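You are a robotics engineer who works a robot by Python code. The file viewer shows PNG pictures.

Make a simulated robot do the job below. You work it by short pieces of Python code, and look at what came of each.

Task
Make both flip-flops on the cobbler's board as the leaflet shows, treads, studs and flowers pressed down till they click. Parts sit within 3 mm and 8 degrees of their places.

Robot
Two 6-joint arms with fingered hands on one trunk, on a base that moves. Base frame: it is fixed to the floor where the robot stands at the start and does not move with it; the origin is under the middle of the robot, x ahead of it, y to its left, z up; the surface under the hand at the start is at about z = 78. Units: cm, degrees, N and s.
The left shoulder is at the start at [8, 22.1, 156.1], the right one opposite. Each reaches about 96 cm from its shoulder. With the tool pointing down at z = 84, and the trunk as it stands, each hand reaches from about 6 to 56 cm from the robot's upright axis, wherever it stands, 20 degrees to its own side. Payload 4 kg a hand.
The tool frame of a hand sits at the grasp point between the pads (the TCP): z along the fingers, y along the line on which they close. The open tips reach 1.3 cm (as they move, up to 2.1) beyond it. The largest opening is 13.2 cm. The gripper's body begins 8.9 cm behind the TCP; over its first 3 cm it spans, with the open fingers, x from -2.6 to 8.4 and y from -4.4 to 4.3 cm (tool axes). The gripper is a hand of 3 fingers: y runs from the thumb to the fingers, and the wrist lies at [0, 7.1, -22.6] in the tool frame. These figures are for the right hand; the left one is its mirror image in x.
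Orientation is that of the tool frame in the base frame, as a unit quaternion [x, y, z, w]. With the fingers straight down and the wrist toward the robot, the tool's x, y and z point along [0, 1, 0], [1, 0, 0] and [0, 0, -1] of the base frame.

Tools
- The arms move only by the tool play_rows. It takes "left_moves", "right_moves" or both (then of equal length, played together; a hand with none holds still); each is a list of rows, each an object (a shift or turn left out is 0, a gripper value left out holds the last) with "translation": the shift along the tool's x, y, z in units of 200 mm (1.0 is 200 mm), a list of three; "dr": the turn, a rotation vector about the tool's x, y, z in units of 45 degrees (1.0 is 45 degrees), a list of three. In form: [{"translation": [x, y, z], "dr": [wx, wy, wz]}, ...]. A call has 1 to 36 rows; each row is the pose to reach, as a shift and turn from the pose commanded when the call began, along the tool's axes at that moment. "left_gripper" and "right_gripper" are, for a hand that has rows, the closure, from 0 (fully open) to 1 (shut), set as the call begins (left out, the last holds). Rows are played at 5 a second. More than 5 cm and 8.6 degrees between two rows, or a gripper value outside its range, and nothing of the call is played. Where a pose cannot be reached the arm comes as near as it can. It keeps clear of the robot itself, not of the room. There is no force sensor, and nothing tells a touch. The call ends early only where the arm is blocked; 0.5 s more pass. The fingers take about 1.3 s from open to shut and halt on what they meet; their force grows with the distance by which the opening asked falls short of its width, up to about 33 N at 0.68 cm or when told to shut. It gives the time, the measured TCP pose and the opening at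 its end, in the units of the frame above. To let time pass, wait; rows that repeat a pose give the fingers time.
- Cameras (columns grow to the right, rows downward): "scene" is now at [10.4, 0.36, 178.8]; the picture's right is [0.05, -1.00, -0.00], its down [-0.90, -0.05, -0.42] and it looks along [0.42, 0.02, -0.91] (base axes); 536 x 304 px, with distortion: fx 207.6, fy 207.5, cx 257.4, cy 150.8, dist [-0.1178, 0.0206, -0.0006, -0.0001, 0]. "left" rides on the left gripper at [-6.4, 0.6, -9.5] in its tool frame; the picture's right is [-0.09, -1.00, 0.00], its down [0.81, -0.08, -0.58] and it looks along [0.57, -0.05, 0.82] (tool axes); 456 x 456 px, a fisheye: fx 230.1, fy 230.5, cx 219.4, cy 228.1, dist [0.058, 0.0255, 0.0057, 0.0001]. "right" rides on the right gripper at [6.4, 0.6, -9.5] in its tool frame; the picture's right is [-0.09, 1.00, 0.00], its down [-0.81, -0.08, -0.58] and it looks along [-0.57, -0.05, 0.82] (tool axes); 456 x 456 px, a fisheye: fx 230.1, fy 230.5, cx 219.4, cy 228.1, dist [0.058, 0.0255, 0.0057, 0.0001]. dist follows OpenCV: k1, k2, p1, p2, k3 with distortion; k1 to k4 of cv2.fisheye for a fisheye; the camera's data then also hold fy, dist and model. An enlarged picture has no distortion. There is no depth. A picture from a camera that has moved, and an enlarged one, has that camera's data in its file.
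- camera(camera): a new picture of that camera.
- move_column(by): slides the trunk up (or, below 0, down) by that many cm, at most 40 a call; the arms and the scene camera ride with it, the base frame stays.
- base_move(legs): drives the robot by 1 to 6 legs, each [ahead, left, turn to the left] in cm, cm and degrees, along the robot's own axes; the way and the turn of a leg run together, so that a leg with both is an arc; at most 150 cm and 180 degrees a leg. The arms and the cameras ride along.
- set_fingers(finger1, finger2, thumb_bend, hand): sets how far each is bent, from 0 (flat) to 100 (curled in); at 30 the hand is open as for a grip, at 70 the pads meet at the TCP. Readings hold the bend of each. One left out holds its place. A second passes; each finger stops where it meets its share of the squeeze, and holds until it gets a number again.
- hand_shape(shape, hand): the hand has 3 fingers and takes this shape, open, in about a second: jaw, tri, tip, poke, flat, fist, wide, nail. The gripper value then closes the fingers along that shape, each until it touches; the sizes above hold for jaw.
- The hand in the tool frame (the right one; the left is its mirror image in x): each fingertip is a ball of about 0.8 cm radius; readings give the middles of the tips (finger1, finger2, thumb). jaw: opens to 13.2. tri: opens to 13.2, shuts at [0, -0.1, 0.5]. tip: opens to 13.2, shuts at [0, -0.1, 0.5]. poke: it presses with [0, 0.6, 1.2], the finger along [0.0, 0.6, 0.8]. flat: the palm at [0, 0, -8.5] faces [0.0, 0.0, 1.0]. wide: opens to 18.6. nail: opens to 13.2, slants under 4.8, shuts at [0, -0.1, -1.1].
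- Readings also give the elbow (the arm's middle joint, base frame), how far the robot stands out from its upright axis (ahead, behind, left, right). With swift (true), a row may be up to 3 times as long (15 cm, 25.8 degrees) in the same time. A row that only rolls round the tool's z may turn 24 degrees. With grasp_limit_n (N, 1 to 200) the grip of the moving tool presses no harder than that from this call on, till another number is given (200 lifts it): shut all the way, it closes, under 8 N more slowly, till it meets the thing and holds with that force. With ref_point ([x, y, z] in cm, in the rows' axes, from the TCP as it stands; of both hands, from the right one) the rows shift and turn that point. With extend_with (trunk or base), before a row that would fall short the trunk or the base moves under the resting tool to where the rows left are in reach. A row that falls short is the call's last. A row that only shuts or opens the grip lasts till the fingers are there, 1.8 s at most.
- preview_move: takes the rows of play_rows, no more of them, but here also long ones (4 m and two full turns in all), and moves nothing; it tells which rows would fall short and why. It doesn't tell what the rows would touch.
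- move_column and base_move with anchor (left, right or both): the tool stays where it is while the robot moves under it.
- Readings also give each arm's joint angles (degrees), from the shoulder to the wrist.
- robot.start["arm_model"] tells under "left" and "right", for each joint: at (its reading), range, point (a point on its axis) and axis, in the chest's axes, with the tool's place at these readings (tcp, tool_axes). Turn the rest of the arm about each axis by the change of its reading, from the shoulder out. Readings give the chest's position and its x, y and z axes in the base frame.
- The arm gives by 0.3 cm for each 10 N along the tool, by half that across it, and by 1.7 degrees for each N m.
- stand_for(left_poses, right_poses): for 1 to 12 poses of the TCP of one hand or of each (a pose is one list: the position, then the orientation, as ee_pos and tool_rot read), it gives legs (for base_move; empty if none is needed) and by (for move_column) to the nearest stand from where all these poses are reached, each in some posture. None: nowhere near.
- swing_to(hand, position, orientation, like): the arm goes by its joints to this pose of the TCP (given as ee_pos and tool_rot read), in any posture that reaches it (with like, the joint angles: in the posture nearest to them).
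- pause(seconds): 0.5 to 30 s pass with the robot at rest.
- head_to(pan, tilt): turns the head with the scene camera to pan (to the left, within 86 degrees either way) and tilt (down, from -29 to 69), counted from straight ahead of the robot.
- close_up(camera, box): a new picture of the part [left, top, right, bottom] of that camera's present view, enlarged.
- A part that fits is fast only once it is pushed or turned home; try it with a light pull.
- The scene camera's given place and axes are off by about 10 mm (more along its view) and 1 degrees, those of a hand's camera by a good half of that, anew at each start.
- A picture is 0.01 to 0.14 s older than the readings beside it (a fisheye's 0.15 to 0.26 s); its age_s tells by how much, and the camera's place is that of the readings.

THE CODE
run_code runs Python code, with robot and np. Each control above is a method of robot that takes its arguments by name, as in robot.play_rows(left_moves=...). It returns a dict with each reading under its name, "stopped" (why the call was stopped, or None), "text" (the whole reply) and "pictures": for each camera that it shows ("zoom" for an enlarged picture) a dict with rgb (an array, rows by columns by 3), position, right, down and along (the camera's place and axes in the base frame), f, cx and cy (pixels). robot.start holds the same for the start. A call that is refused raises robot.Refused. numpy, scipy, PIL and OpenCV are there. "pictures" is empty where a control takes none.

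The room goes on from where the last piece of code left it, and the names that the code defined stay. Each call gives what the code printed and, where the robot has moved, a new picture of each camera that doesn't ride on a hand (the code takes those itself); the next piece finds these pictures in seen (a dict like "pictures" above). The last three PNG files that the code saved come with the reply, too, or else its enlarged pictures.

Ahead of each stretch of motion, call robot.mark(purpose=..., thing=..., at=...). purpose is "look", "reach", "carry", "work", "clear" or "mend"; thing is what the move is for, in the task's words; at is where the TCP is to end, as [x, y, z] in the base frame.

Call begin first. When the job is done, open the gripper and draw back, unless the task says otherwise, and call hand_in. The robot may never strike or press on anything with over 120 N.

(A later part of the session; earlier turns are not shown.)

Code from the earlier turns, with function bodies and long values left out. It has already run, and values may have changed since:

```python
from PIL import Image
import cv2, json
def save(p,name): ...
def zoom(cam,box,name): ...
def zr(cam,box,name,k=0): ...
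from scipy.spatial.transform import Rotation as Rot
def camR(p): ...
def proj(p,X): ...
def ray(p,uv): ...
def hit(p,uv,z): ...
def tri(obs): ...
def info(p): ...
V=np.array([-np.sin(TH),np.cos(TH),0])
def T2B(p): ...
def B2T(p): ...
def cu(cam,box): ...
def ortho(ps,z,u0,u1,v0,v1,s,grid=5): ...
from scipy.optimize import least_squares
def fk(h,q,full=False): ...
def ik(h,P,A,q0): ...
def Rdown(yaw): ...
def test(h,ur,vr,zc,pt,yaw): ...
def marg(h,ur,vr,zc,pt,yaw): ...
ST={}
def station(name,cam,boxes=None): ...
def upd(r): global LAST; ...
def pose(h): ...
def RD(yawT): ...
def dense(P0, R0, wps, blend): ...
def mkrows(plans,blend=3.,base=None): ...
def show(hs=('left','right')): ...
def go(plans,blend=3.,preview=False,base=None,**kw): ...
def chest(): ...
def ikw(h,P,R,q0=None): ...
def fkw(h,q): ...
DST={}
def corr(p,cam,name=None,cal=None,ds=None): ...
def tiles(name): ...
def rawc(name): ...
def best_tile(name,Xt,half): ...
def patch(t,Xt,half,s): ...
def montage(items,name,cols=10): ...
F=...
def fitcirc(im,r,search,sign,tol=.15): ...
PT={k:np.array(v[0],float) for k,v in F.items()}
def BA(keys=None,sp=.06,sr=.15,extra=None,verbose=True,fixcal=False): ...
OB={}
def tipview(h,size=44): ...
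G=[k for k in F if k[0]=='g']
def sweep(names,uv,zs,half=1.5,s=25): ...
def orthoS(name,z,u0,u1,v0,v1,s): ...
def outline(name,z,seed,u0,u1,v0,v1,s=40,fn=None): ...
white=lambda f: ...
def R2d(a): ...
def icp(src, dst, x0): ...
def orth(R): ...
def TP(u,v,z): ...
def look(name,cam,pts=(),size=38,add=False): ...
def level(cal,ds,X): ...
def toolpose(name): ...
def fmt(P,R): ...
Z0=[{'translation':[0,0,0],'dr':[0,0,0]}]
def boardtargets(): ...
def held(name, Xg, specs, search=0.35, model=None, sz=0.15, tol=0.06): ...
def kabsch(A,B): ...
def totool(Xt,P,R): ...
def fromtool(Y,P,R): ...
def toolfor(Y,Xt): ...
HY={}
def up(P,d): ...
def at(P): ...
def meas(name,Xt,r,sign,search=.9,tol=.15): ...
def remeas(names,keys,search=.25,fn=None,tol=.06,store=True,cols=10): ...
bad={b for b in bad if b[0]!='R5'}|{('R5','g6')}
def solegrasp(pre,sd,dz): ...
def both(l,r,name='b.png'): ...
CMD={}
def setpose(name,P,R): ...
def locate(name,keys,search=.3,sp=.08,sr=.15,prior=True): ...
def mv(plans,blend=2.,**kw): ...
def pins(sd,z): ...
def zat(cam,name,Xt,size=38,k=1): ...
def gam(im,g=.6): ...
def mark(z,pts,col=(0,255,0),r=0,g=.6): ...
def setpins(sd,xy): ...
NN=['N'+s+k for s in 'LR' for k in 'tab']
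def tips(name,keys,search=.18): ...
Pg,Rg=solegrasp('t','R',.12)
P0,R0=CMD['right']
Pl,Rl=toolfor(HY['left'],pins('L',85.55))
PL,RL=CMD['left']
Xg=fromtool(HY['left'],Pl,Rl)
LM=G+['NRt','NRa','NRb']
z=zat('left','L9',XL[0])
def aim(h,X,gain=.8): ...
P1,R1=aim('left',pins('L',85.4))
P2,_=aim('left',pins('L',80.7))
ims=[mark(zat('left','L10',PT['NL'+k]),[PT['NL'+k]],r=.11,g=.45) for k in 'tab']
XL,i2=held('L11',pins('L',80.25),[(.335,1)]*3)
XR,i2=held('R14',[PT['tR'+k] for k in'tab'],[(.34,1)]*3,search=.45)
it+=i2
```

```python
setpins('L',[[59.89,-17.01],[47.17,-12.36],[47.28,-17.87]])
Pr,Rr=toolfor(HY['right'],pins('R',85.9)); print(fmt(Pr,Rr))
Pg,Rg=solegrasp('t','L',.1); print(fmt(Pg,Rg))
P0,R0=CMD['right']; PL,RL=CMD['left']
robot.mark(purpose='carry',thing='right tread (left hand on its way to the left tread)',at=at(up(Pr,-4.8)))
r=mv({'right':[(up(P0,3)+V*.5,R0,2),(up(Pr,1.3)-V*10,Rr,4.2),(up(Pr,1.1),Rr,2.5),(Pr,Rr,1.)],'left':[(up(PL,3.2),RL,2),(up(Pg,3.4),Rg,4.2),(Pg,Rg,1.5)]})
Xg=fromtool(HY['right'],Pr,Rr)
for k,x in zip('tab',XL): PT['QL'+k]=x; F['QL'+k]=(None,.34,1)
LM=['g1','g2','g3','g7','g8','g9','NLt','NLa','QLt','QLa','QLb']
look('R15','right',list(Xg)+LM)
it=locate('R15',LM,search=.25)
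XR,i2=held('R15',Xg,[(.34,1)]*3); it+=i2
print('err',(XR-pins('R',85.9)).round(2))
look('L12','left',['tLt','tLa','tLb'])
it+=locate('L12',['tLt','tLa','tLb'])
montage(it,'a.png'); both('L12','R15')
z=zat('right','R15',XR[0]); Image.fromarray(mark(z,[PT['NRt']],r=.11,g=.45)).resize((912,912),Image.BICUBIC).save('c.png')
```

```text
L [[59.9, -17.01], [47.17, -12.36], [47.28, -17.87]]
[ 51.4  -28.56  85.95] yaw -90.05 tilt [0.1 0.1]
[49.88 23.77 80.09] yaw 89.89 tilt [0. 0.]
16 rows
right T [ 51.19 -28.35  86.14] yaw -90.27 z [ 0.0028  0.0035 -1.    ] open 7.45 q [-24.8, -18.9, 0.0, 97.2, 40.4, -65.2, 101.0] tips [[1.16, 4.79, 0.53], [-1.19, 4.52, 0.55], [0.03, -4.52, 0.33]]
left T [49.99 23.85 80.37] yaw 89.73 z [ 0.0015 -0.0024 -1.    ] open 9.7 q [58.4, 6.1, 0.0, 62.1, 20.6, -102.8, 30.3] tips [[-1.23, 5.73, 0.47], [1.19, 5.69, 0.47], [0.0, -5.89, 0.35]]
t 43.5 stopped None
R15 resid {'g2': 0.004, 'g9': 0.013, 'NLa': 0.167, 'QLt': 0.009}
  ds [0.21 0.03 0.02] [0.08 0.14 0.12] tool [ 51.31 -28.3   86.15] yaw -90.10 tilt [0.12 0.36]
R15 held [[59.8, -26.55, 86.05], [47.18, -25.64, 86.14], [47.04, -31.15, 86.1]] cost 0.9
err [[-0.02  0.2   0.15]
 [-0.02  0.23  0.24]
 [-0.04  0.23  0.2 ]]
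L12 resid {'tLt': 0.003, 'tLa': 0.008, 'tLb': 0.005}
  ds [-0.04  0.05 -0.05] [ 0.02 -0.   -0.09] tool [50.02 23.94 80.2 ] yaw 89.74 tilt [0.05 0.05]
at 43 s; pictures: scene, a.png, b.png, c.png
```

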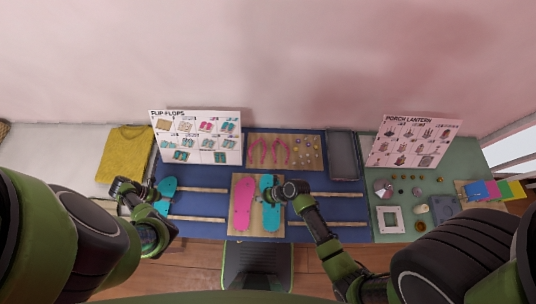

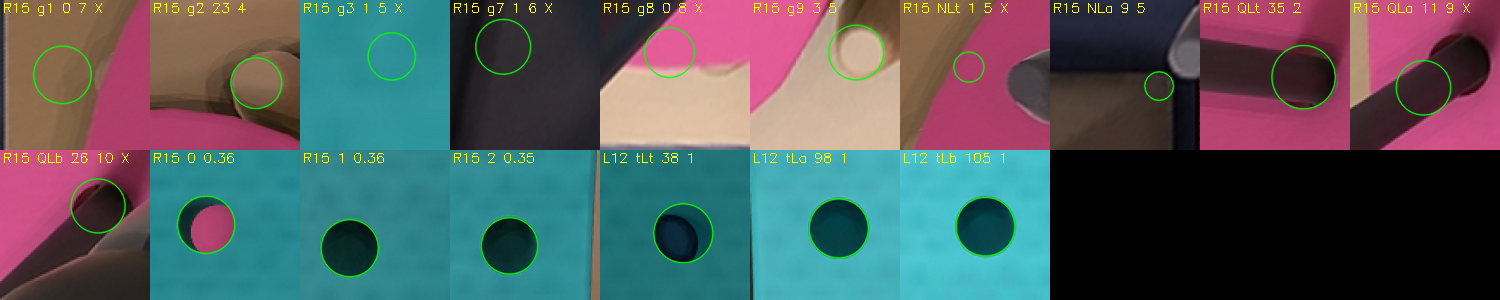

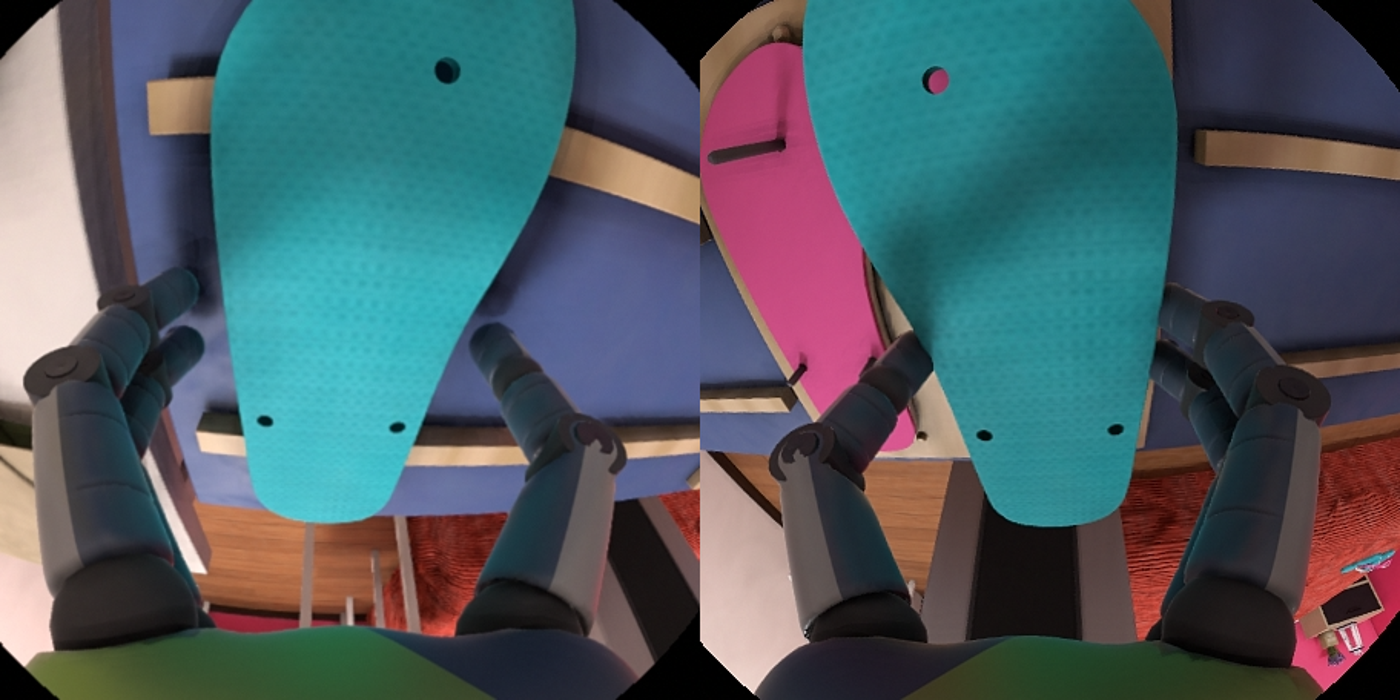

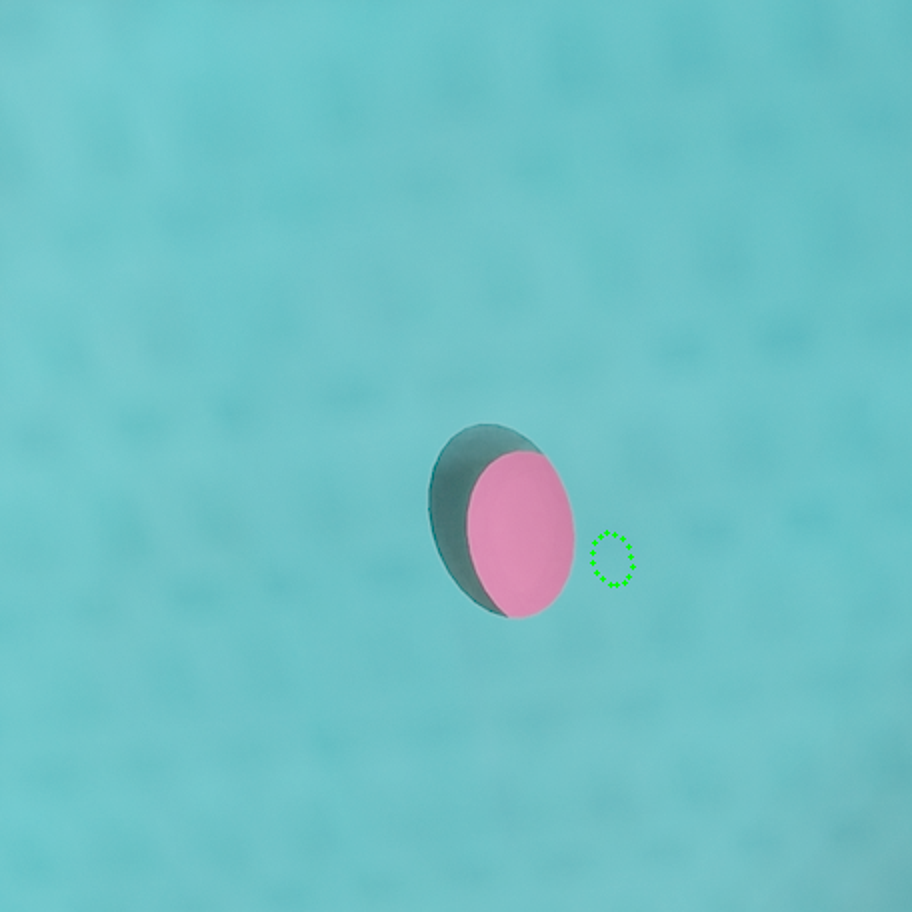

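```python
def relocate(name,keys,search=.12):
    global bad
    bad={b for b in bad if b[0]!=name}; s=ST[name]; x0=DST[name].copy()
    items=remeas([name],keys,search=search); ks=[k for k in keys if (name,k) in OB]
    def err(x):
        p=corr(s['raw'],s['cam'],ds=x); return np.array([np.cross(T2B(PT[k])-p['position'],camR(p)@OB[name,k]['d']) for k in ks]).reshape(-1,3)
    pr=np.r_[[.08]*3,[np.radians(.12)]*3]
    def f(x):
        e=err(x)/.015; e=e/(1+(e**2).sum(1,keepdims=True)/9)**.4; return np.r_[e.ravel(),(x-x0)/pr]
    x=least_squares(f,x0,x_scale=pr).x; DST[name]=x
    print(name,'resid',{k:round(float(v),3) for k,v in zip(ks,np.linalg.norm(err(x),axis=1))},'tool',fmt(*toolpose(name)))
    if s['cam']!='scene': CMD[s['cam']]=toolpose(name)
    return items
it=relocate('R15',LM)
XR,i2=held('R15',XR*0+fromtool(HY['right'],*CMD['right']),[(.345,1)]*3,search=.15); it+=i2
print('err',(XR-pins('R',85.9)).round(2)); montage(it,'a.png')
HY['right']=totool(XR,*CMD['right'])
P1,R1=aim('right',pins('R',85.7),.85); P2,_=aim('right',pins('R',83.15),.85); print(fmt(P1,R1))
robot.mark(purpose='carry',thing='right tread',at=at(up(P2,-2)))
r=mv({'right':[(P1,R1,.3),(P2,R1,.7)],'left':[(Pg,Rg,.5)]},blend=.1)
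Xg=fromtool(HY['right'],P2,R1)
look('R16','right',list(Xg)+LM+['NRt'])
it=locate('R16',LM,search=.25); it=relocate('R16',LM)
XR,i2=held('R16',Xg,[(.345,1)]*3); it+=i2
print('err',(XR-pins('R',83.15)).round(2))
montage(it,'b.png')
Image.fromarray(np.hstack([mark(zat('right','R16',PT['NRt']),[PT['NRt']],r=.11,g=.45),ST['R16']['raw']['rgb']]).astype(np.uint8)).save('c.png')
```

```text
R15 resid {'g2': 0.006, 'g9': 0.024, 'NLt': 0.014, 'QLt': 0.007, 'QLa': 0.017, 'QLb': 0.013} tool [ 51.32 -28.27  86.15] yaw -90.11 tilt [0.06 0.32]
R15 held [[59.81, -26.53, 86.07], [47.19, -25.61, 86.13], [47.04, -31.12, 86.09]] cost 0.0
err [[-0.02  0.22  0.17]
 [-0.01  0.27  0.23]
 [-0.03  0.27  0.19]]
[ 51.34 -28.48  85.76] yaw -89.88 tilt [ 0.31 -0.12]
8 rows
right T [ 51.24 -28.69  83.22] yaw -89.80 z [ 0.0031 -0.0047 -1.    ] open 7.44 q [-24.5, -17.3, 0.0, 90.8, 41.4, -62.3, 97.2] tips [[1.16, 4.79, 0.53], [-1.19, 4.52, 0.55], [0.03, -4.52, 0.33]]
left T [49.79 23.61 80.24] yaw 89.73 z [ 0.0015 -0.0024 -1.    ] open 9.7 q [58.3, 5.8, 0.0, 62.2, 20.6, -102.6, 30.2] tips [[-1.23, 5.73, 0.47], [1.19, 5.69, 0.47], [0.0, -5.89, 0.35]]
t 45.5 stopped None
R16 resid {'g2': 0.002, 'g3': 0.002, 'g9': 0.005, 'QLt': 0.009}
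  ds [ 0.12 -0.07 -0.06] [-0.   -0.05 -0.07] tool [ 51.29 -28.71  83.19] yaw -89.75 tilt [ 0.18 -0.34]
R16 resid {'g2': 0.004, 'g3': 0.005, 'g9': 0.01, 'QLt': 0.011, 'QLa': 0.017} tool [ 51.3  -28.7   83.19] yaw -89.72 tilt [ 0.17 -0.39]
R16 held [[59.78, -26.89, 83.2], [47.15, -26.06, 83.11], [47.05, -31.57, 83.14]] cost 0.1
err [[-0.04 -0.15  0.05]
 [-0.04 -0.19 -0.04]
 [-0.03 -0.19 -0.01]]
at 46 s; pictures: scene, a.png, b.png, c.png
```

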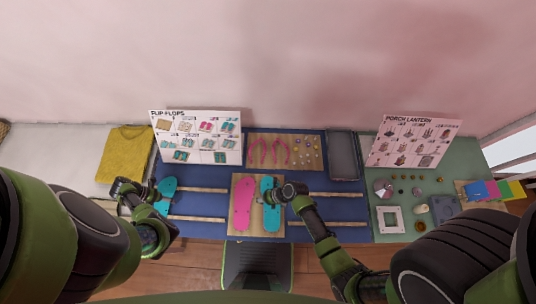

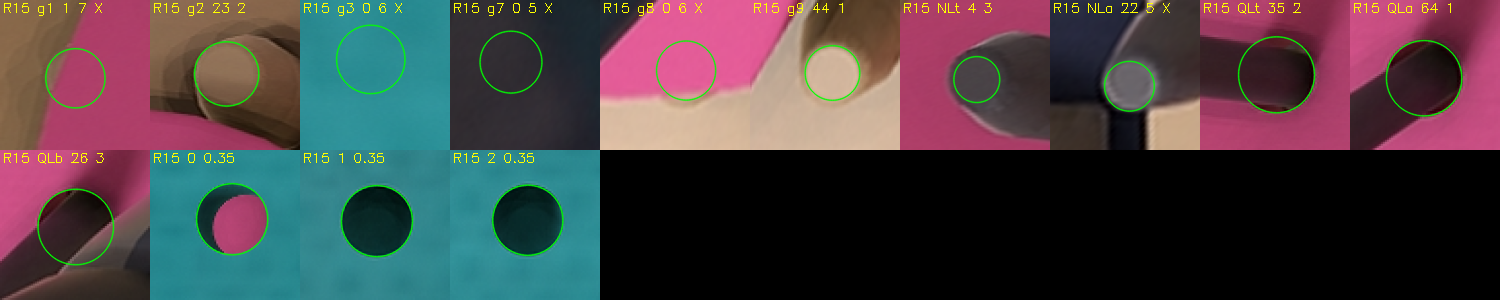

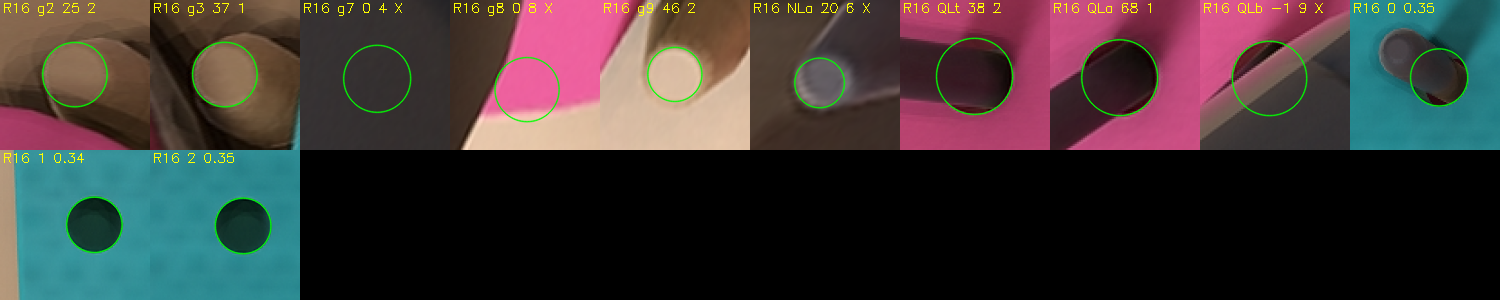

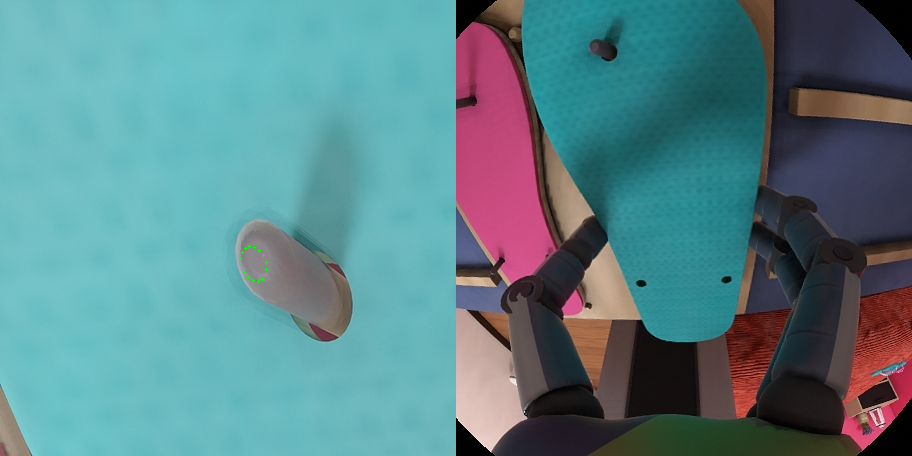

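```python
HY['right']=totool(XR,*CMD['right'])
P1,R1=aim('right',pins('R',83.0),.75); P2,_=aim('right',pins('R',81.3),.75); print(fmt(P1,R1))
robot.mark(purpose='carry',thing='right tread',at=at(P2))
r=mv({'right':[(P1,R1,.3),(P2,R1,.6)]},blend=.1)
Xg=fromtool(HY['right'],P2,R1)
look('R17','right',list(Xg)+LM+['NRt','NRa','NRb'])
it=locate('R17',LM,search=.25); it=relocate('R17',LM)
XR,i2=held('R17',Xg,[(.345,1)]*3); it+=i2
print('err',(XR-pins('R',81.3)).round(2),totool(XR,*CMD['right']).round(2))
montage(it,'b.png')
Image.fromarray(np.hstack([mark(zat('right','R17',PT['NR'+k]),[PT['NR'+k]],r=.11,g=.45) for k in 'tab'])).save('c.png')
```

```text
[ 51.33 -28.57  83.04] yaw -89.90 tilt [-0.21 -0.1 ]
6 rows
right T [ 51.36 -28.5   81.27] yaw -89.93 z [-0.0024 -0.0015 -1.    ] open 7.44 q [-24.4, -15.9, 0.0, 86.3, 42.9, -59.9, 95.0] tips [[1.16, 4.79, 0.53], [-1.19, 4.52, 0.55], [0.03, -4.52, 0.33]]
t 47.1 stopped None
R17 resid {'g2': 0.006, 'g3': 0.005, 'g9': 0.001, 'NLa': 0.023, 'QLa': 0.023}
  ds [ 0.16 -0.1   0.09] [-0.17  0.03  0.06] tool [ 51.4  -28.61  81.39] yaw -90.02 tilt [-0.15 -0.07]
R17 resid {'g2': 0.004, 'g3': 0.005, 'g9': 0.0, 'NLa': 0.022, 'QLa': 0.023} tool [ 51.4  -28.61  81.39] yaw -90.03 tilt [-0.14 -0.08]
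R17 held [[59.88, -26.84, 81.36], [47.26, -25.95, 81.35], [47.13, -31.45, 81.35]] cost 0.1
err [[ 0.06 -0.1   0.06]
 [ 0.06 -0.07  0.05]
 [ 0.05 -0.07  0.05]] [[ 8.48 -1.77  0.01]
 [-4.14 -2.66  0.05]
 [-4.27  2.85  0.05]]
at 47 s; pictures: scene, b.png, c.png
```

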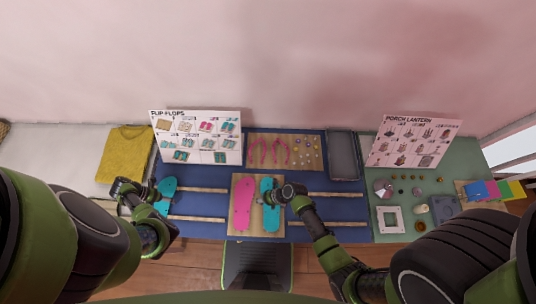

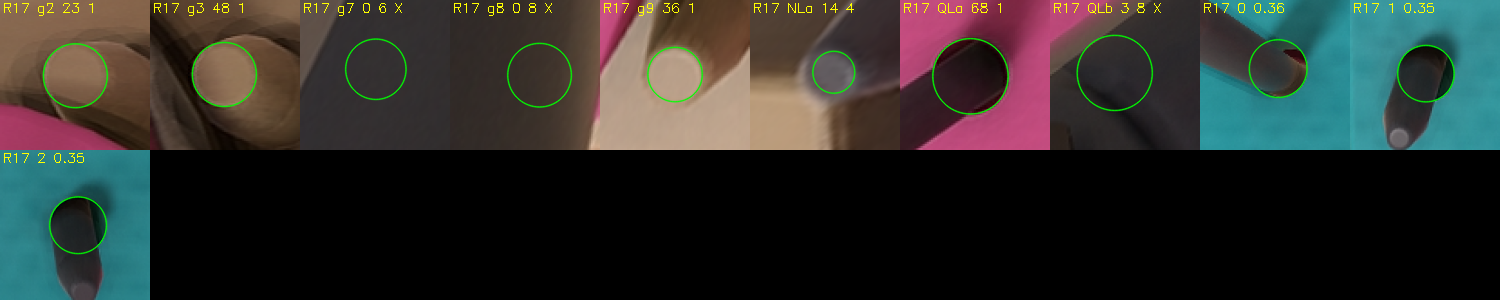

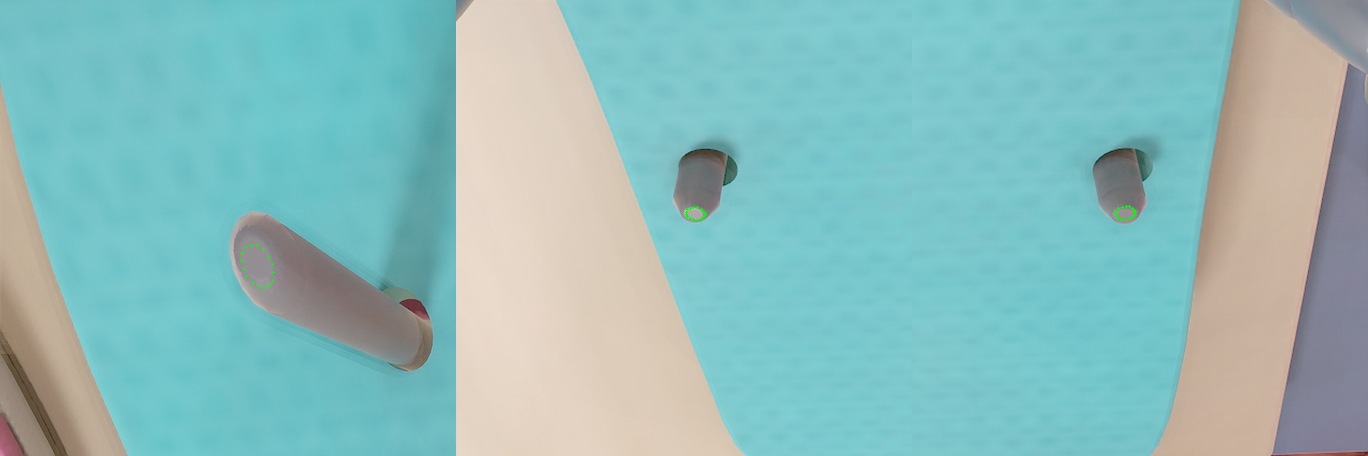

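```python
robot.mark(purpose='clear',thing='right tread (left hand grips the left tread)',at=at(P2))
r=upd(robot.play_rows(left_moves=Z0,right_moves=Z0,left_gripper=1,right_gripper=.28,grasp_limit_n=15)); show()
look('R18','right',list(pins('R',81.1))+LM+['NRt','NRa','NRb'])
it=locate('R18',LM,search=.25); it=relocate('R18',LM)
XR,i2=held('R18',pins('R',81.1),[(.345,1)]*3); it+=i2
TR,i2=tips('R18',['NRt','NRa','NRb']); it+=i2
look('L13','left',['tLt','tLa','tLb'])
locate('L13',[])
XL,i2=held('L13',[PT['tL'+k] for k in'tab'],[(.34,1)]*3,search=.45); it+=i2
HY['left']=totool(XL,*CMD['left']); print(HY['left'].round(2))
montage(it,'a.png'); both('L13','R18')
ims=[gam(zat('left','L13',X,38)['rgb'],.7) for X in ([57,-23.3,80.3],[50,-25,80.3])]
Image.fromarray(np.hstack(ims)).save('c.png')
```

```text
left T [49.8  23.6  80.22] yaw 89.73 z [ 0.0015 -0.0024 -1.    ] open 7.47 q [58.3, 5.8, 0.0, 62.2, 20.6, -102.6, 30.3] tips [[-1.21, 4.7, 0.56], [1.22, 4.59, 0.52], [0.02, -4.63, 0.41]]
right T [ 51.35 -28.52  81.22] yaw -89.93 z [-0.0024 -0.0015 -1.    ] open 9.49 q [-24.3, -16.0, 0.0, 86.3, 42.9, -59.9, 94.9] tips [[1.18, 5.46, 0.51], [-1.22, 5.53, 0.48], [0.02, -5.73, 0.43]]
t 48.7 stopped None
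R18 resid {'g2': 0.005, 'g3': 0.002, 'g9': 0.01, 'QLa': 0.015}
  ds [ 0.12 -0.09  0.04] [-0.24 -0.05  0.02] tool [ 51.36 -28.6   81.29] yaw -90.08 tilt [-0.08 -0.15]
R18 resid {'g2': 0.003, 'g3': 0.004, 'g9': 0.001, 'NLa': 0.027, 'QLa': 0.021} tool [ 51.35 -28.6   81.3 ] yaw -90.10 tilt [-0.09 -0.15]
R18 held [[59.83, -26.85, 81.07], [47.21, -25.93, 80.96], [47.06, -31.44, 80.97]] cost 0.3
R18 NRt [0.03 0.  ] c 7.3; R18 NRa [-0.02  0.03] c 34.1; R18 NRb [-0.07  0.01] c 7.9; 
L13 resid {}
  ds [ 0.02  0.05 -0.02] [0.06 0.14 0.08] tool [49.86 23.75 80.09] yaw 89.84 tilt [ 0.06 -0.06]
L13 held [[58.35, 22.05, 80.09], [45.62, 26.67, 80.0], [45.75, 21.16, 80.04]] cost 0.1
[[-8.49 -1.67  0.01]
 [ 4.26  2.92  0.09]
 [ 4.11 -2.6   0.05]]
at 49 s; pictures: scene, a.png, b.png, c.png
```

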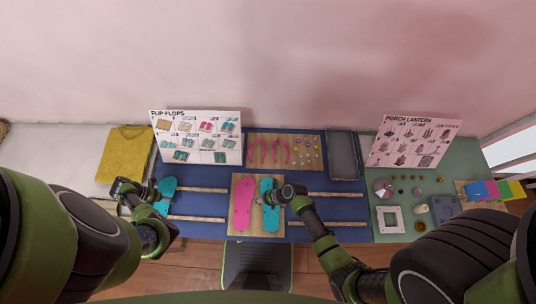

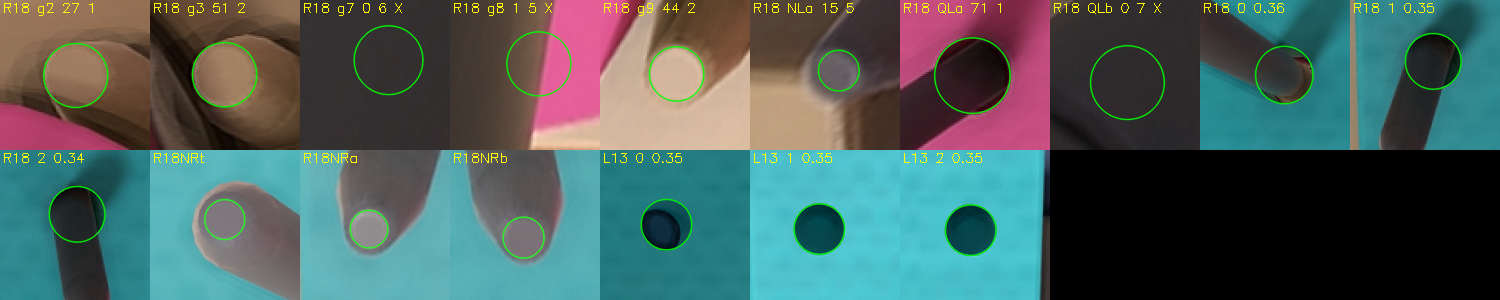

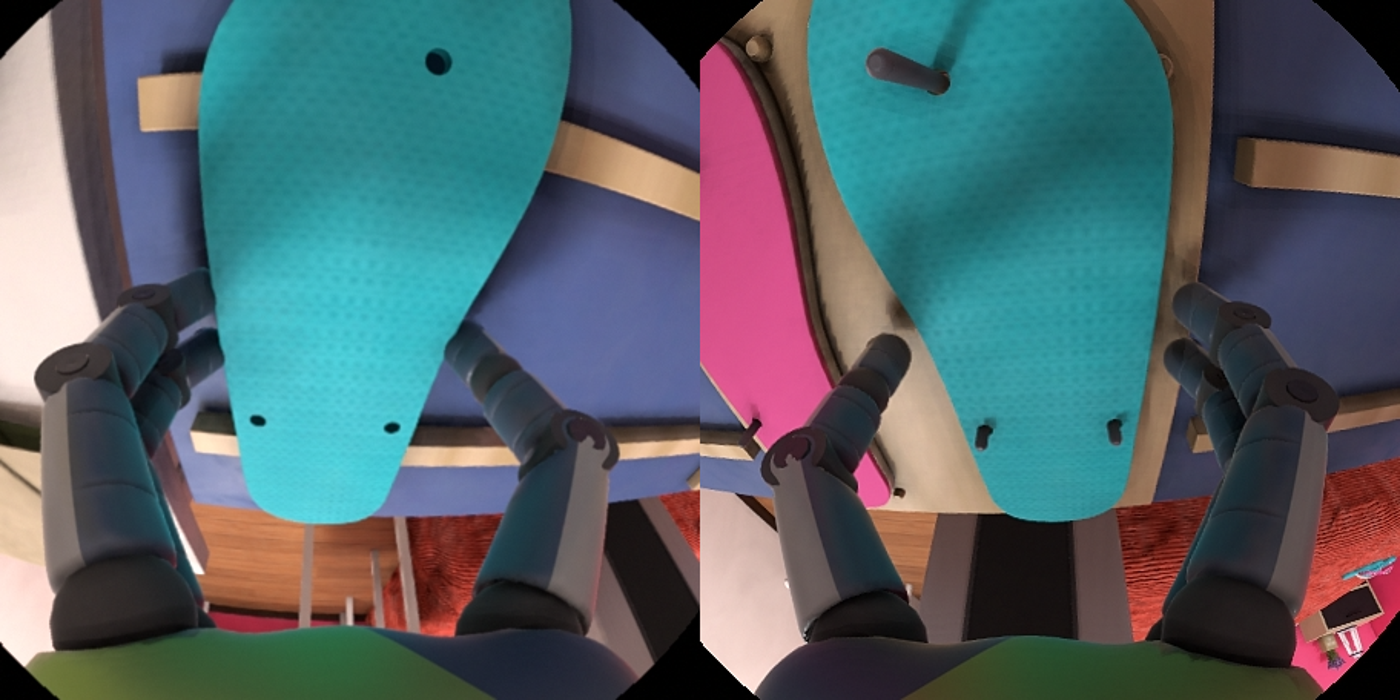

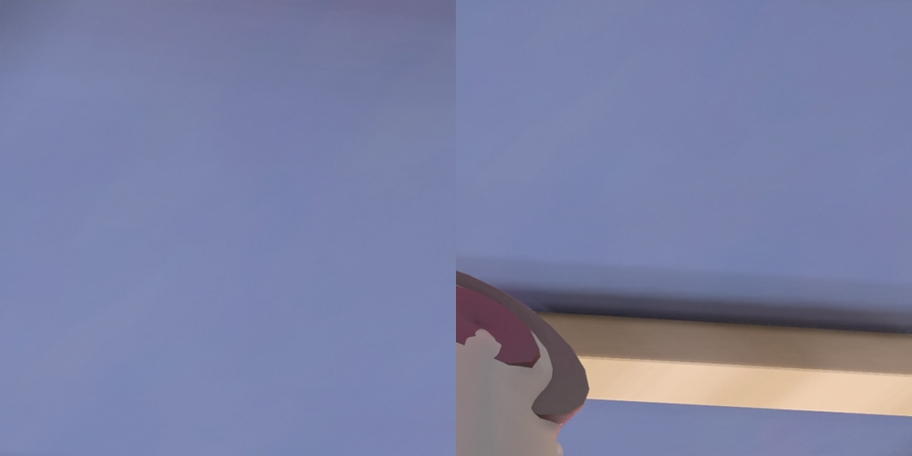

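```python
P0,R0=CMD['right']
Pp=TP(51.6,-28.1,82.3)   # tips touch here
robot.mark(purpose='work',thing='press the right tread',at=at(Pp))
r=mv({'right':[(up(P0,2.0)+V*.2,RD(-90),1.2)]})
def rowsto(h,Ps,R=None):
    P0,R0=CMD[h]; R=R0 if R is None else R
    return [{'translation':((np.array(P)-P0)@R0/20).round(6).tolist(),'dr':(Rot.from_matrix(R0.T@R).as_rotvec(degrees=True)/45).round(6).tolist()} for P in Ps]
zs=[.9,.8,.65,.5,.3,0,-.3,-.6,-.9,-1.15,-1.35,-1.4]
r=upd(robot.play_rows(right_moves=rowsto('right',[up(Pp,z) for z in zs]),right_gripper=1,grasp_limit_n=200)); CMD['right']=(up(Pp,zs[-1]),CMD['right'][1])
print(r['text']); show(['right'])
look('R19','right',list(pins('R',81.0))+LM+['NRt','NRa','NRb'])
save(ST['R19']['raw'],'a.png')
```

```text
4 rows
right T [ 51.37 -28.35  83.13] yaw -89.93 z [ 0.  0. -1.] open 9.49 q [-24.6, -17.1, 0.0, 90.7, 41.7, -62.1, 97.7] tips [[1.23, 5.62, 0.47], [-1.22, 5.53, 0.48], [0.02, -5.73, 0.43]]
t 49.9 stopped None
time: 52.9
left_ee_pos: [36.03, 41.53, 80.25]
left_tool_rot: [-0.203, 0.979, -0.001, 0.002]
left_opening: 7.46
left_shape: jaw
left_bend: [46.0, 47.0, 48.0]
left_fingertips: [[-1.21, 4.7, 0.56], [1.22, 4.59, 0.52], [0.02, -4.63, 0.41]]
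left_joint angles: [58.3, 5.9, 0.0, 62.0, 20.6, -102.5, 30.2]
left_elbow: [28.43, 18.06, 119.13]
right_ee_pos: [58.55, -4.88, 81.98]
right_tool_rot: [0.979, 0.205, 0.003, 0.007]
right_opening: 4.75
right_shape: jaw
right_bend: [58.0, 59.0, 55.0]
right_fingertips: [[1.12, 2.92, 0.41], [-1.16, 2.79, 0.35], [0.05, -3.39, 0.41]]
right_joint angles: [-25.8, -15.4, 0.0, 87.4, 41.2, -60.1, 97.7]
right_elbow: [40.71, -34.81, 119.03]
right joints allow a turn about the tool's z of: [40.0, -300.0]
trunk travel left (down, up): [-81.3, 2.7]
robot x, y, heading: [28.92, -12.78, 23.2]
stands out: [39.3, 29.0, 61.0, 31.8]
chest position: [28.67, -12.77, 156.19]
chest axes: [[0.92, 0.3918, 0.0007], [-0.3918, 0.92, -0.0006], [-0.0008, 0.0003, 1.0]]
head pan, tilt: [3.1, 64.7]
right T [ 51.65 -28.    81.98] yaw -90.05 z [ 0.003  -0.0149 -0.9999] open 4.75 q [-25.8, -15.4, 0.0, 87.4, 41.2, -60.1, 97.7] tips [[1.12, 2.92, 0.41], [-1.16, 2.79, 0.35], [0.05, -3.39, 0.41]]
t 52.9 stopped None
at 53 s; pictures: scene, a.png
```

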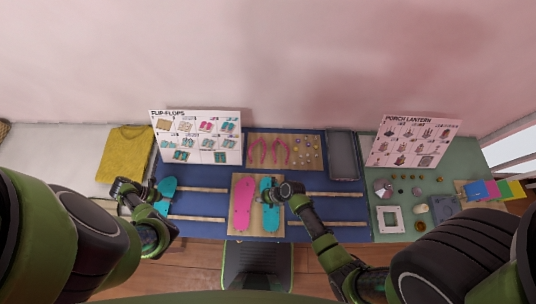

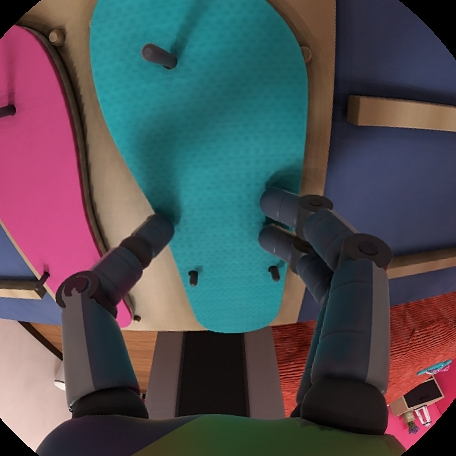

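```python
keep=CMD['right']; CMD['right']=pose('right')
it=locate('R19',LM+['NRt','NRa'],search=.25); it=relocate('R19',LM+['NRt','NRa'])
XR,i2=held('R19',pins('R',81.0),[(.345,1)]*3); it+=i2
TR,i2=tips('R19',['NRt','NRa','NRb']); it+=i2
CMD['right']=keep
montage(it,'a.png')
look('S3','scene',[[52,-28,81],[40,-28,81]]); 
z=ST['S3']['tiles']; Image.fromarray(np.vstack([gam(t['rgb'],.8) for t in z])).save('b.png')
```

```text
R19 resid {'g2': 0.002, 'g3': 0.006, 'g9': 0.002, 'QLt': 0.017, 'QLa': 0.013, 'NRt': 0.028, 'NRa': 0.086}
  ds [0.08 0.09 0.08] [-0.2  -0.12 -0.06] tool [ 51.72 -28.05  82.08] yaw -90.12 tilt [ 0.25 -1.01]
R19 resid {'g2': 0.004, 'g3': 0.006, 'g9': 0.009, 'QLt': 0.013, 'QLa': 0.01, 'NRt': 0.033} tool [ 51.71 -28.06  82.1 ] yaw -90.15 tilt [ 0.26 -1.11]
R19 held [[59.88, -26.73, 81.08], [47.26, -25.78, 80.84], [47.11, -31.29, 80.84]] cost 0.3
R19 NRt [ 0.02 -0.02] c 6.6; R19 NRa [0.15 0.02] c 32.2; R19 NRb [0.08 0.04] c 5.8;
at 53 s; pictures: a.png, b.png
```

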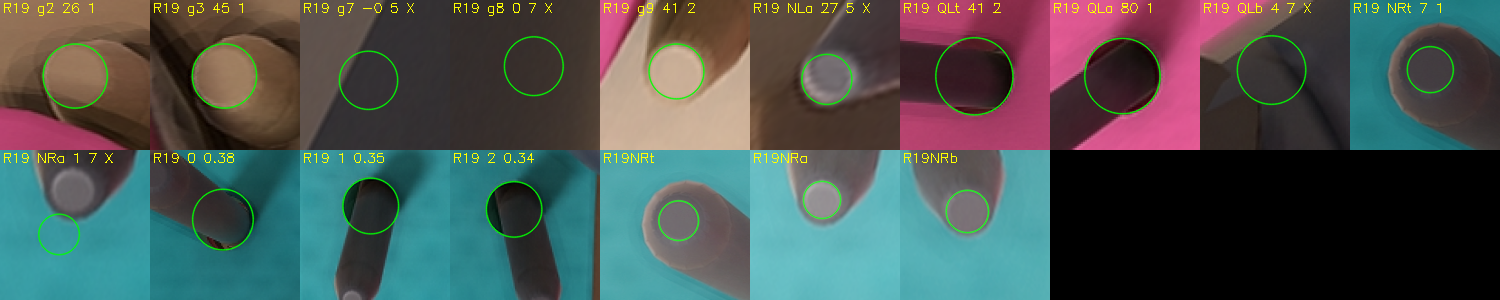

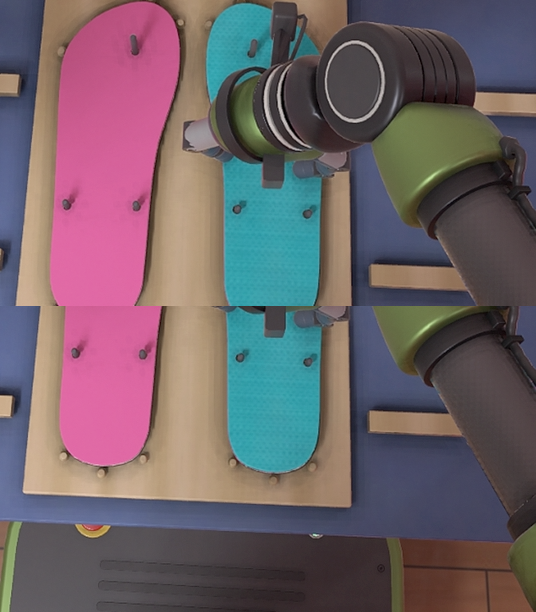

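```python
Rq=CMD['right'][1]
robot.mark(purpose='work',thing='light pull on the right tread',at=at(TP(51.35,-28.55,81.6)))
r=mv({'right':[(TP(51.45,-28.4,82.9),Rq,.9)]},right_gripper=.62)
Pq=TP(51.35,-28.55,81.25)
P0=CMD['right'][0]
r=upd(robot.play_rows(right_moves=rowsto('right',[P0+(Pq-P0)*[s,s,0]+[0,0,z] for s,z in((.3,0),(.6,0),(.9,-.05),(1,-.25),(1,-.7),(1,-1.2),(1,-1.55),(1,-1.65))]),right_gripper=.29)); CMD['right']=(Pq,Rq); show(['right'])
look('R20','right',list(pins('R',81.0))+LM+['NRt','NRa','NRb'])
it=locate('R20',LM,search=.3); it=relocate('R20',LM)
XR,i2=held('R20',pins('R',81.0),[(.345,1)]*3); it+=i2
TR,i2=tips('R20',['NRt','NRa','NRb']); it+=i2
montage(it,'a.png'); save(ST['R20']['raw'],'b.png')
```

```text
5 rows
right T [ 51.39 -28.34  82.98] yaw -90.05 z [-2.e-03  4.e-04 -1.e+00] open 4.98 q [-24.8, -16.8, 0.0, 90.1, 41.8, -61.8, 97.5] tips [[1.2, 3.3, 0.58], [-1.16, 3.32, 0.5], [0.05, -3.39, 0.41]]
t 54.4 stopped None
right T [ 51.28 -28.46  81.41] yaw -90.05 z [-2.e-03  4.e-04 -1.e+00] open 9.42 q [-24.6, -15.9, 0.0, 86.3, 42.9, -59.8, 95.1] tips [[1.17, 5.57, 0.5], [-1.15, 5.37, 0.57], [-0.02, -5.61, 0.51]]
t 56.8 stopped None
R20 resid {'g2': 0.007, 'g3': 0.0, 'g9': 0.015, 'QLa': 0.016}
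  ds [ 0.14 -0.12 -0.04] [-0.12 -0.05 -0.1 ] tool [ 51.35 -28.5   81.43] yaw -90.06 tilt [-0.13 -0.03]
R20 resid {'g2': 0.004, 'g3': 0.004, 'g9': 0.004, 'NLa': 0.022, 'QLa': 0.025} tool [ 51.35 -28.49  81.45] yaw -90.07 tilt [-0.15 -0.06]
R20 held [[59.82, -26.72, 80.87], [47.2, -25.84, 80.81], [47.08, -31.35, 80.81]] cost 0.7
R20 NRt [ 0.05 -0.04] c 7.0; R20 NRa [0.2 0. ] c 31.0; R20 NRb [0.17 0.06] c 8.4;
at 57 s; pictures: scene, a.png, b.png
```

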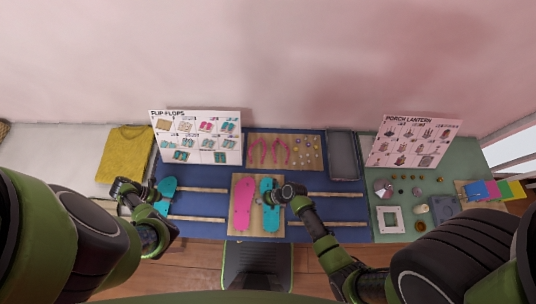

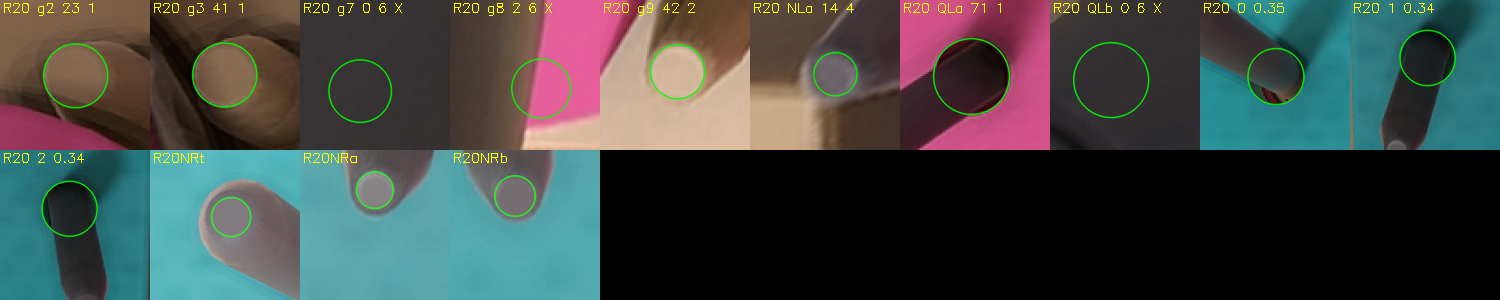

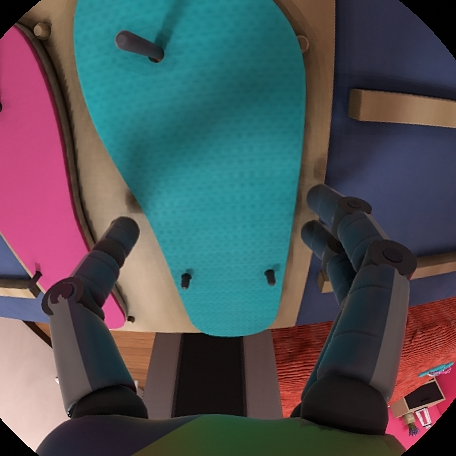

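```python
P0,Rq=CMD['right']; Pq=up(P0,-.35)-V*.05
r=mv({'right':[(Pq,Rq,.5)]})
r=upd(robot.play_rows(right_moves=Z0,right_gripper=1,grasp_limit_n=9)); show(['right'])
look('R21','right',list(pins('R',80.85))+LM+['NRt','NRa','NRb'])
it=locate('R21',LM,search=.3); it=relocate('R21',LM)
XR,i2=held('R21',pins('R',80.85),[(.345,1)]*3); it=i2
TR,i2=tips('R21',['NRt','NRa','NRb'],search=.25); it+=i2
za=[gam(zat('right','R21',PT['NR'+k])['rgb']) for k in 'tab']
Pq,Rq=CMD['right']
r=mv({'right':[(up(Pq,.35),Rq,.3)]})
look('R22','right',list(pins('R',81.2))+LM+['NRt','NRa','NRb'])
locate('R22',LM,search=.3); relocate('R22',LM)
XR,i2=held('R22',pins('R',81.2),[(.345,1)]*3); it+=i2
TR,i2=tips('R22',['NRt','NRa','NRb'],search=.3); it+=i2
zb=[gam(zat('right','R22',up(PT['NR'+k],.35))['rgb']) for k in 'tab']
montage(it,'a.png',6); Image.fromarray(np.vstack([np.hstack(za),np.hstack(zb)])).save('b.png')
```

```text
2 rows
right T [ 51.22 -28.57  80.86] yaw -90.05 z [-2.e-03  4.e-04 -1.e+00] open 9.42 q [-24.4, -15.6, 0.0, 85.3, 43.2, -59.4, 94.5] tips [[1.17, 5.57, 0.5], [-1.15, 5.37, 0.57], [-0.02, -5.61, 0.51]]
t 57.5 stopped None
right T [ 51.23 -28.56  80.85] yaw -90.05 z [-2.e-03  4.e-04 -1.e+00] open 7.62 q [-24.4, -15.6, 0.0, 85.3, 43.2, -59.4, 94.4] tips [[1.14, 4.58, 0.44], [-1.16, 4.61, 0.42], [0.02, -4.74, 0.46]]
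t 59.0 stopped None
R21 resid {'g2': 0.002, 'g3': 0.002, 'g9': 0.006, 'QLa': 0.011}
  ds [ 0.18 -0.05  0.05] [-0.21 -0.05 -0.01] tool [ 51.37 -28.55  80.92] yaw -90.13 tilt [-0.03 -0.2 ]
R21 resid {'g2': 0.004, 'g3': 0.002, 'g9': 0.006, 'QLa': 0.007} tool [ 51.37 -28.55  80.92] yaw -90.13 tilt [-0.03 -0.23]
R21 held [[59.8, -26.69, 80.85], [47.18, -25.8, 80.84], [47.05, -31.31, 80.88]] cost 0.0
R21 NRt [ 0.03 -0.03] c 6.6; R21 NRa [0.14 0.  ] c 34.1; R21 NRb [0.07 0.04] c 7.0; 
3 rows
right T [ 51.35 -28.58  81.32] yaw -90.05 z [-2.e-03  4.e-04 -1.e+00] open 7.6 q [-24.3, -15.9, 0.0, 86.1, 43.0, -59.8, 94.7] tips [[1.17, 4.64, 0.61], [-1.21, 4.53, 0.51], [0.02, -4.74, 0.46]]
t 60.0 stopped None
R22 resid {'g2': 0.002, 'g3': 0.004, 'g9': 0.005, 'NLa': 0.028, 'QLa': 0.017}
  ds [0.05 0.04 0.07] [-0.21 -0.06 -0.13] tool [ 51.38 -28.54  81.18] yaw -90.12 tilt [-0.04 -0.19]
R22 resid {'g2': 0.004, 'g3': 0.004, 'g9': 0.005, 'NLa': 0.027, 'QLa': 0.013} tool [ 51.38 -28.53  81.18] yaw -90.11 tilt [-0.06 -0.2 ]
R22 held [[59.85, -26.74, 81.33], [47.23, -25.78, 81.16], [47.07, -31.29, 81.15]] cost 0.1
R22 NRt [ 0.04 -0.02] c 6.7; R22 NRa [0.14 0.01] c 34.1; R22 NRb [0.09 0.05] c 7.1;
at 60 s; pictures: scene, a.png, b.png
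```

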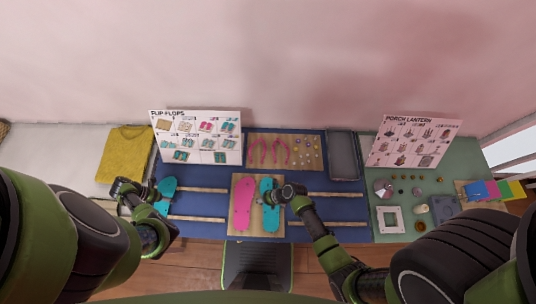

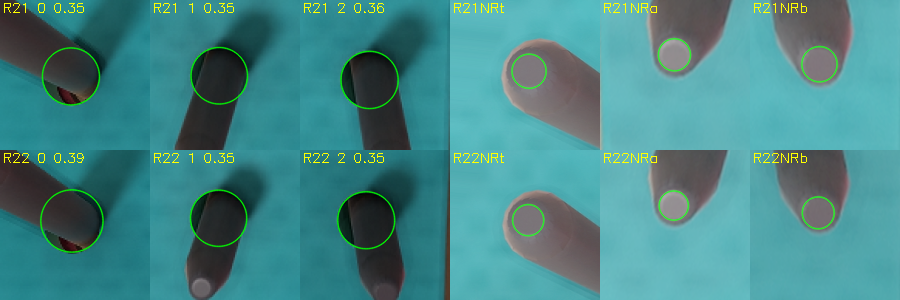

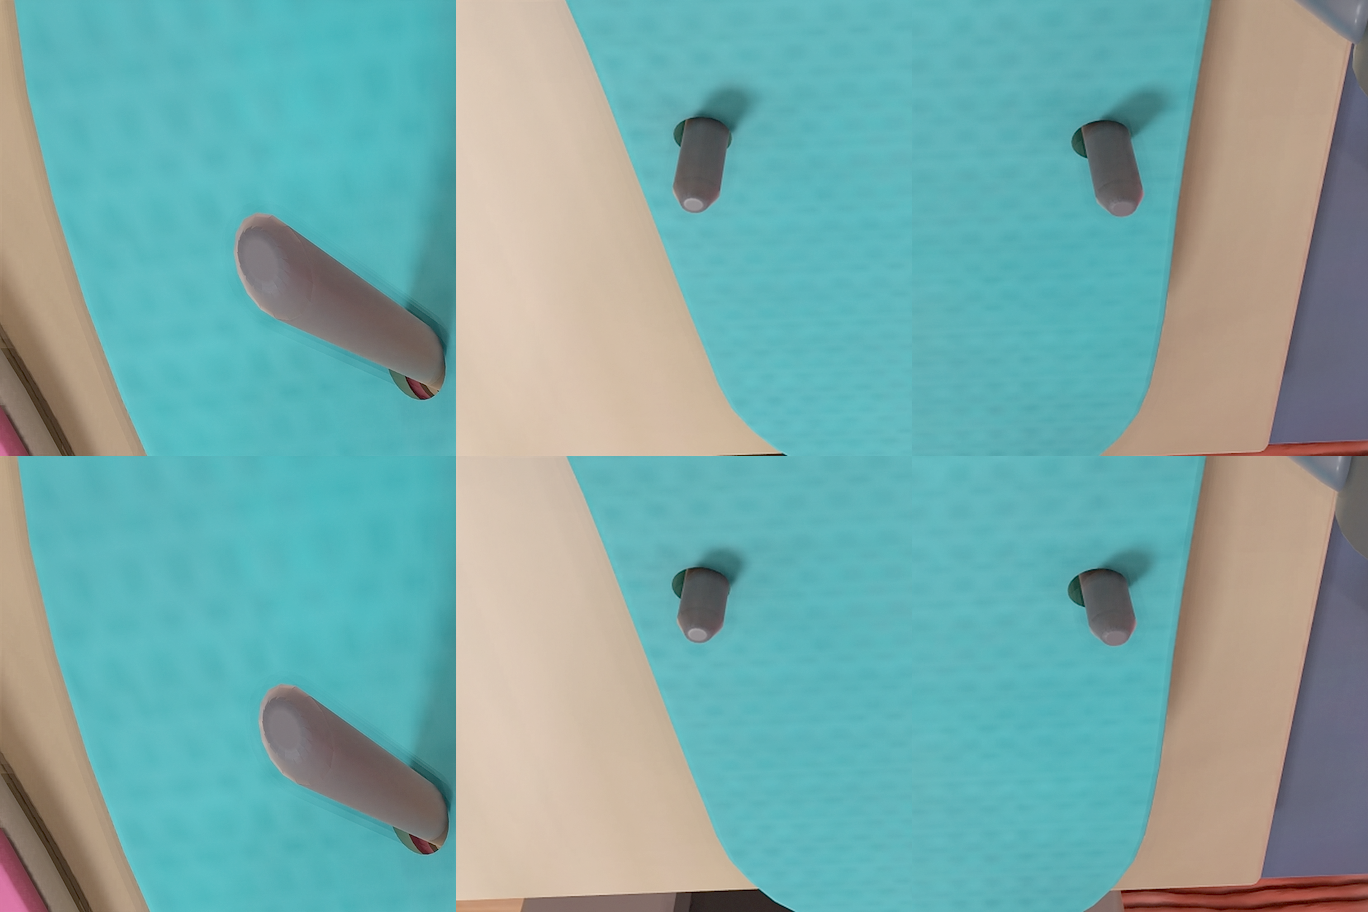

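```python
def rawpatch(nm,X,half=1.5,s=40): return patch(rawc(nm),X,half,s)[0]
def shift(a,b):
    a=cv2.cvtColor(a,cv2.COLOR_RGB2GRAY).astype(np.float32); b=cv2.cvtColor(b,cv2.COLOR_RGB2GRAY).astype(np.float32)
    try:
        cc,W=cv2.findTransformECC(a,b,np.eye(2,3,dtype=np.float32),cv2.MOTION_TRANSLATION,(3,100,1e-6),None,5); return (-W[::-1,2]/40).round(2).tolist()
    except Exception as e: return None
its=[]
for X in ([57,-37,79.28],[43.3,-37,79.28],[60,-33.6,79.5],[62.7,-20.7,79.6]):
    ref=rawpatch('R18',X,1.3)
    for nm in('R12','R17','R18','R19','R20','R21','R22'):
        p=rawpatch(nm,X,1.3); its.append((nm,cv2.resize(gam(p),(200,200)))); print(nm,shift(ref,p),end=' ')
    print()
montage(its,'a.png',7)
its=[]
for nm in('R17','R18','R19','R20','R21','R22'):
    for k in 'tab':
        X=np.r_[PT['NR'+k][:2],80.9]; b=best_tile(nm,X,.4); im,n=patch(b[2],X+([-.5,0,0] if k!='t' else [0,.3,0]),1.3,90); its.append((nm+k,gam(im)))
montage([its[3*i+j] for j in range(3) for i in range(6)],'b.png',6)
```

```text
R12 [-0.019999999552965164, 0.009999999776482582] R17 [0.029999999329447746, 0.0] R18 [0.0, -0.0] R19 [-0.019999999552965164, -0.05999999865889549] R20 [0.019999999552965164, 0.05000000074505806] R21 [-0.019999999552965164, -0.05999999865889549] R22 [-0.009999999776482582, -0.03999999910593033] 
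R12 [0.07000000029802322, 0.029999999329447746] R17 [-0.029999999329447746, 0.11999999731779099] R18 [-0.0, 0.0] R19 None R20 [0.05000000074505806, 0.09000000357627869] R21 [-0.12999999523162842, 0.30000001192092896] R22 [-0.17000000178813934, 0.28999999165534973] 
R12 [-0.07999999821186066, 0.019999999552965164] R17 [0.5199999809265137, 0.019999999552965164] R18 [0.0, -0.0] R19 [-0.3100000023841858, 0.009999999776482582] R20 [-0.30000001192092896, 0.05000000074505806] R21 [-0.4000000059604645, -0.009999999776482582] R22 [-0.09000000357627869, 0.0] 
R12 [-0.25, -0.3499999940395355] R17 [0.05999999865889549, 0.019999999552965164] R18 [-0.0, 0.0] R19 [-0.0, 0.009999999776482582] R20 [0.07000000029802322, 0.019999999552965164] R21 [-0.18000000715255737, -0.07000000029802322] R22 [-0.019999999552965164, -0.009999999776482582]
at 60 s; pictures: a.png, b.png
```

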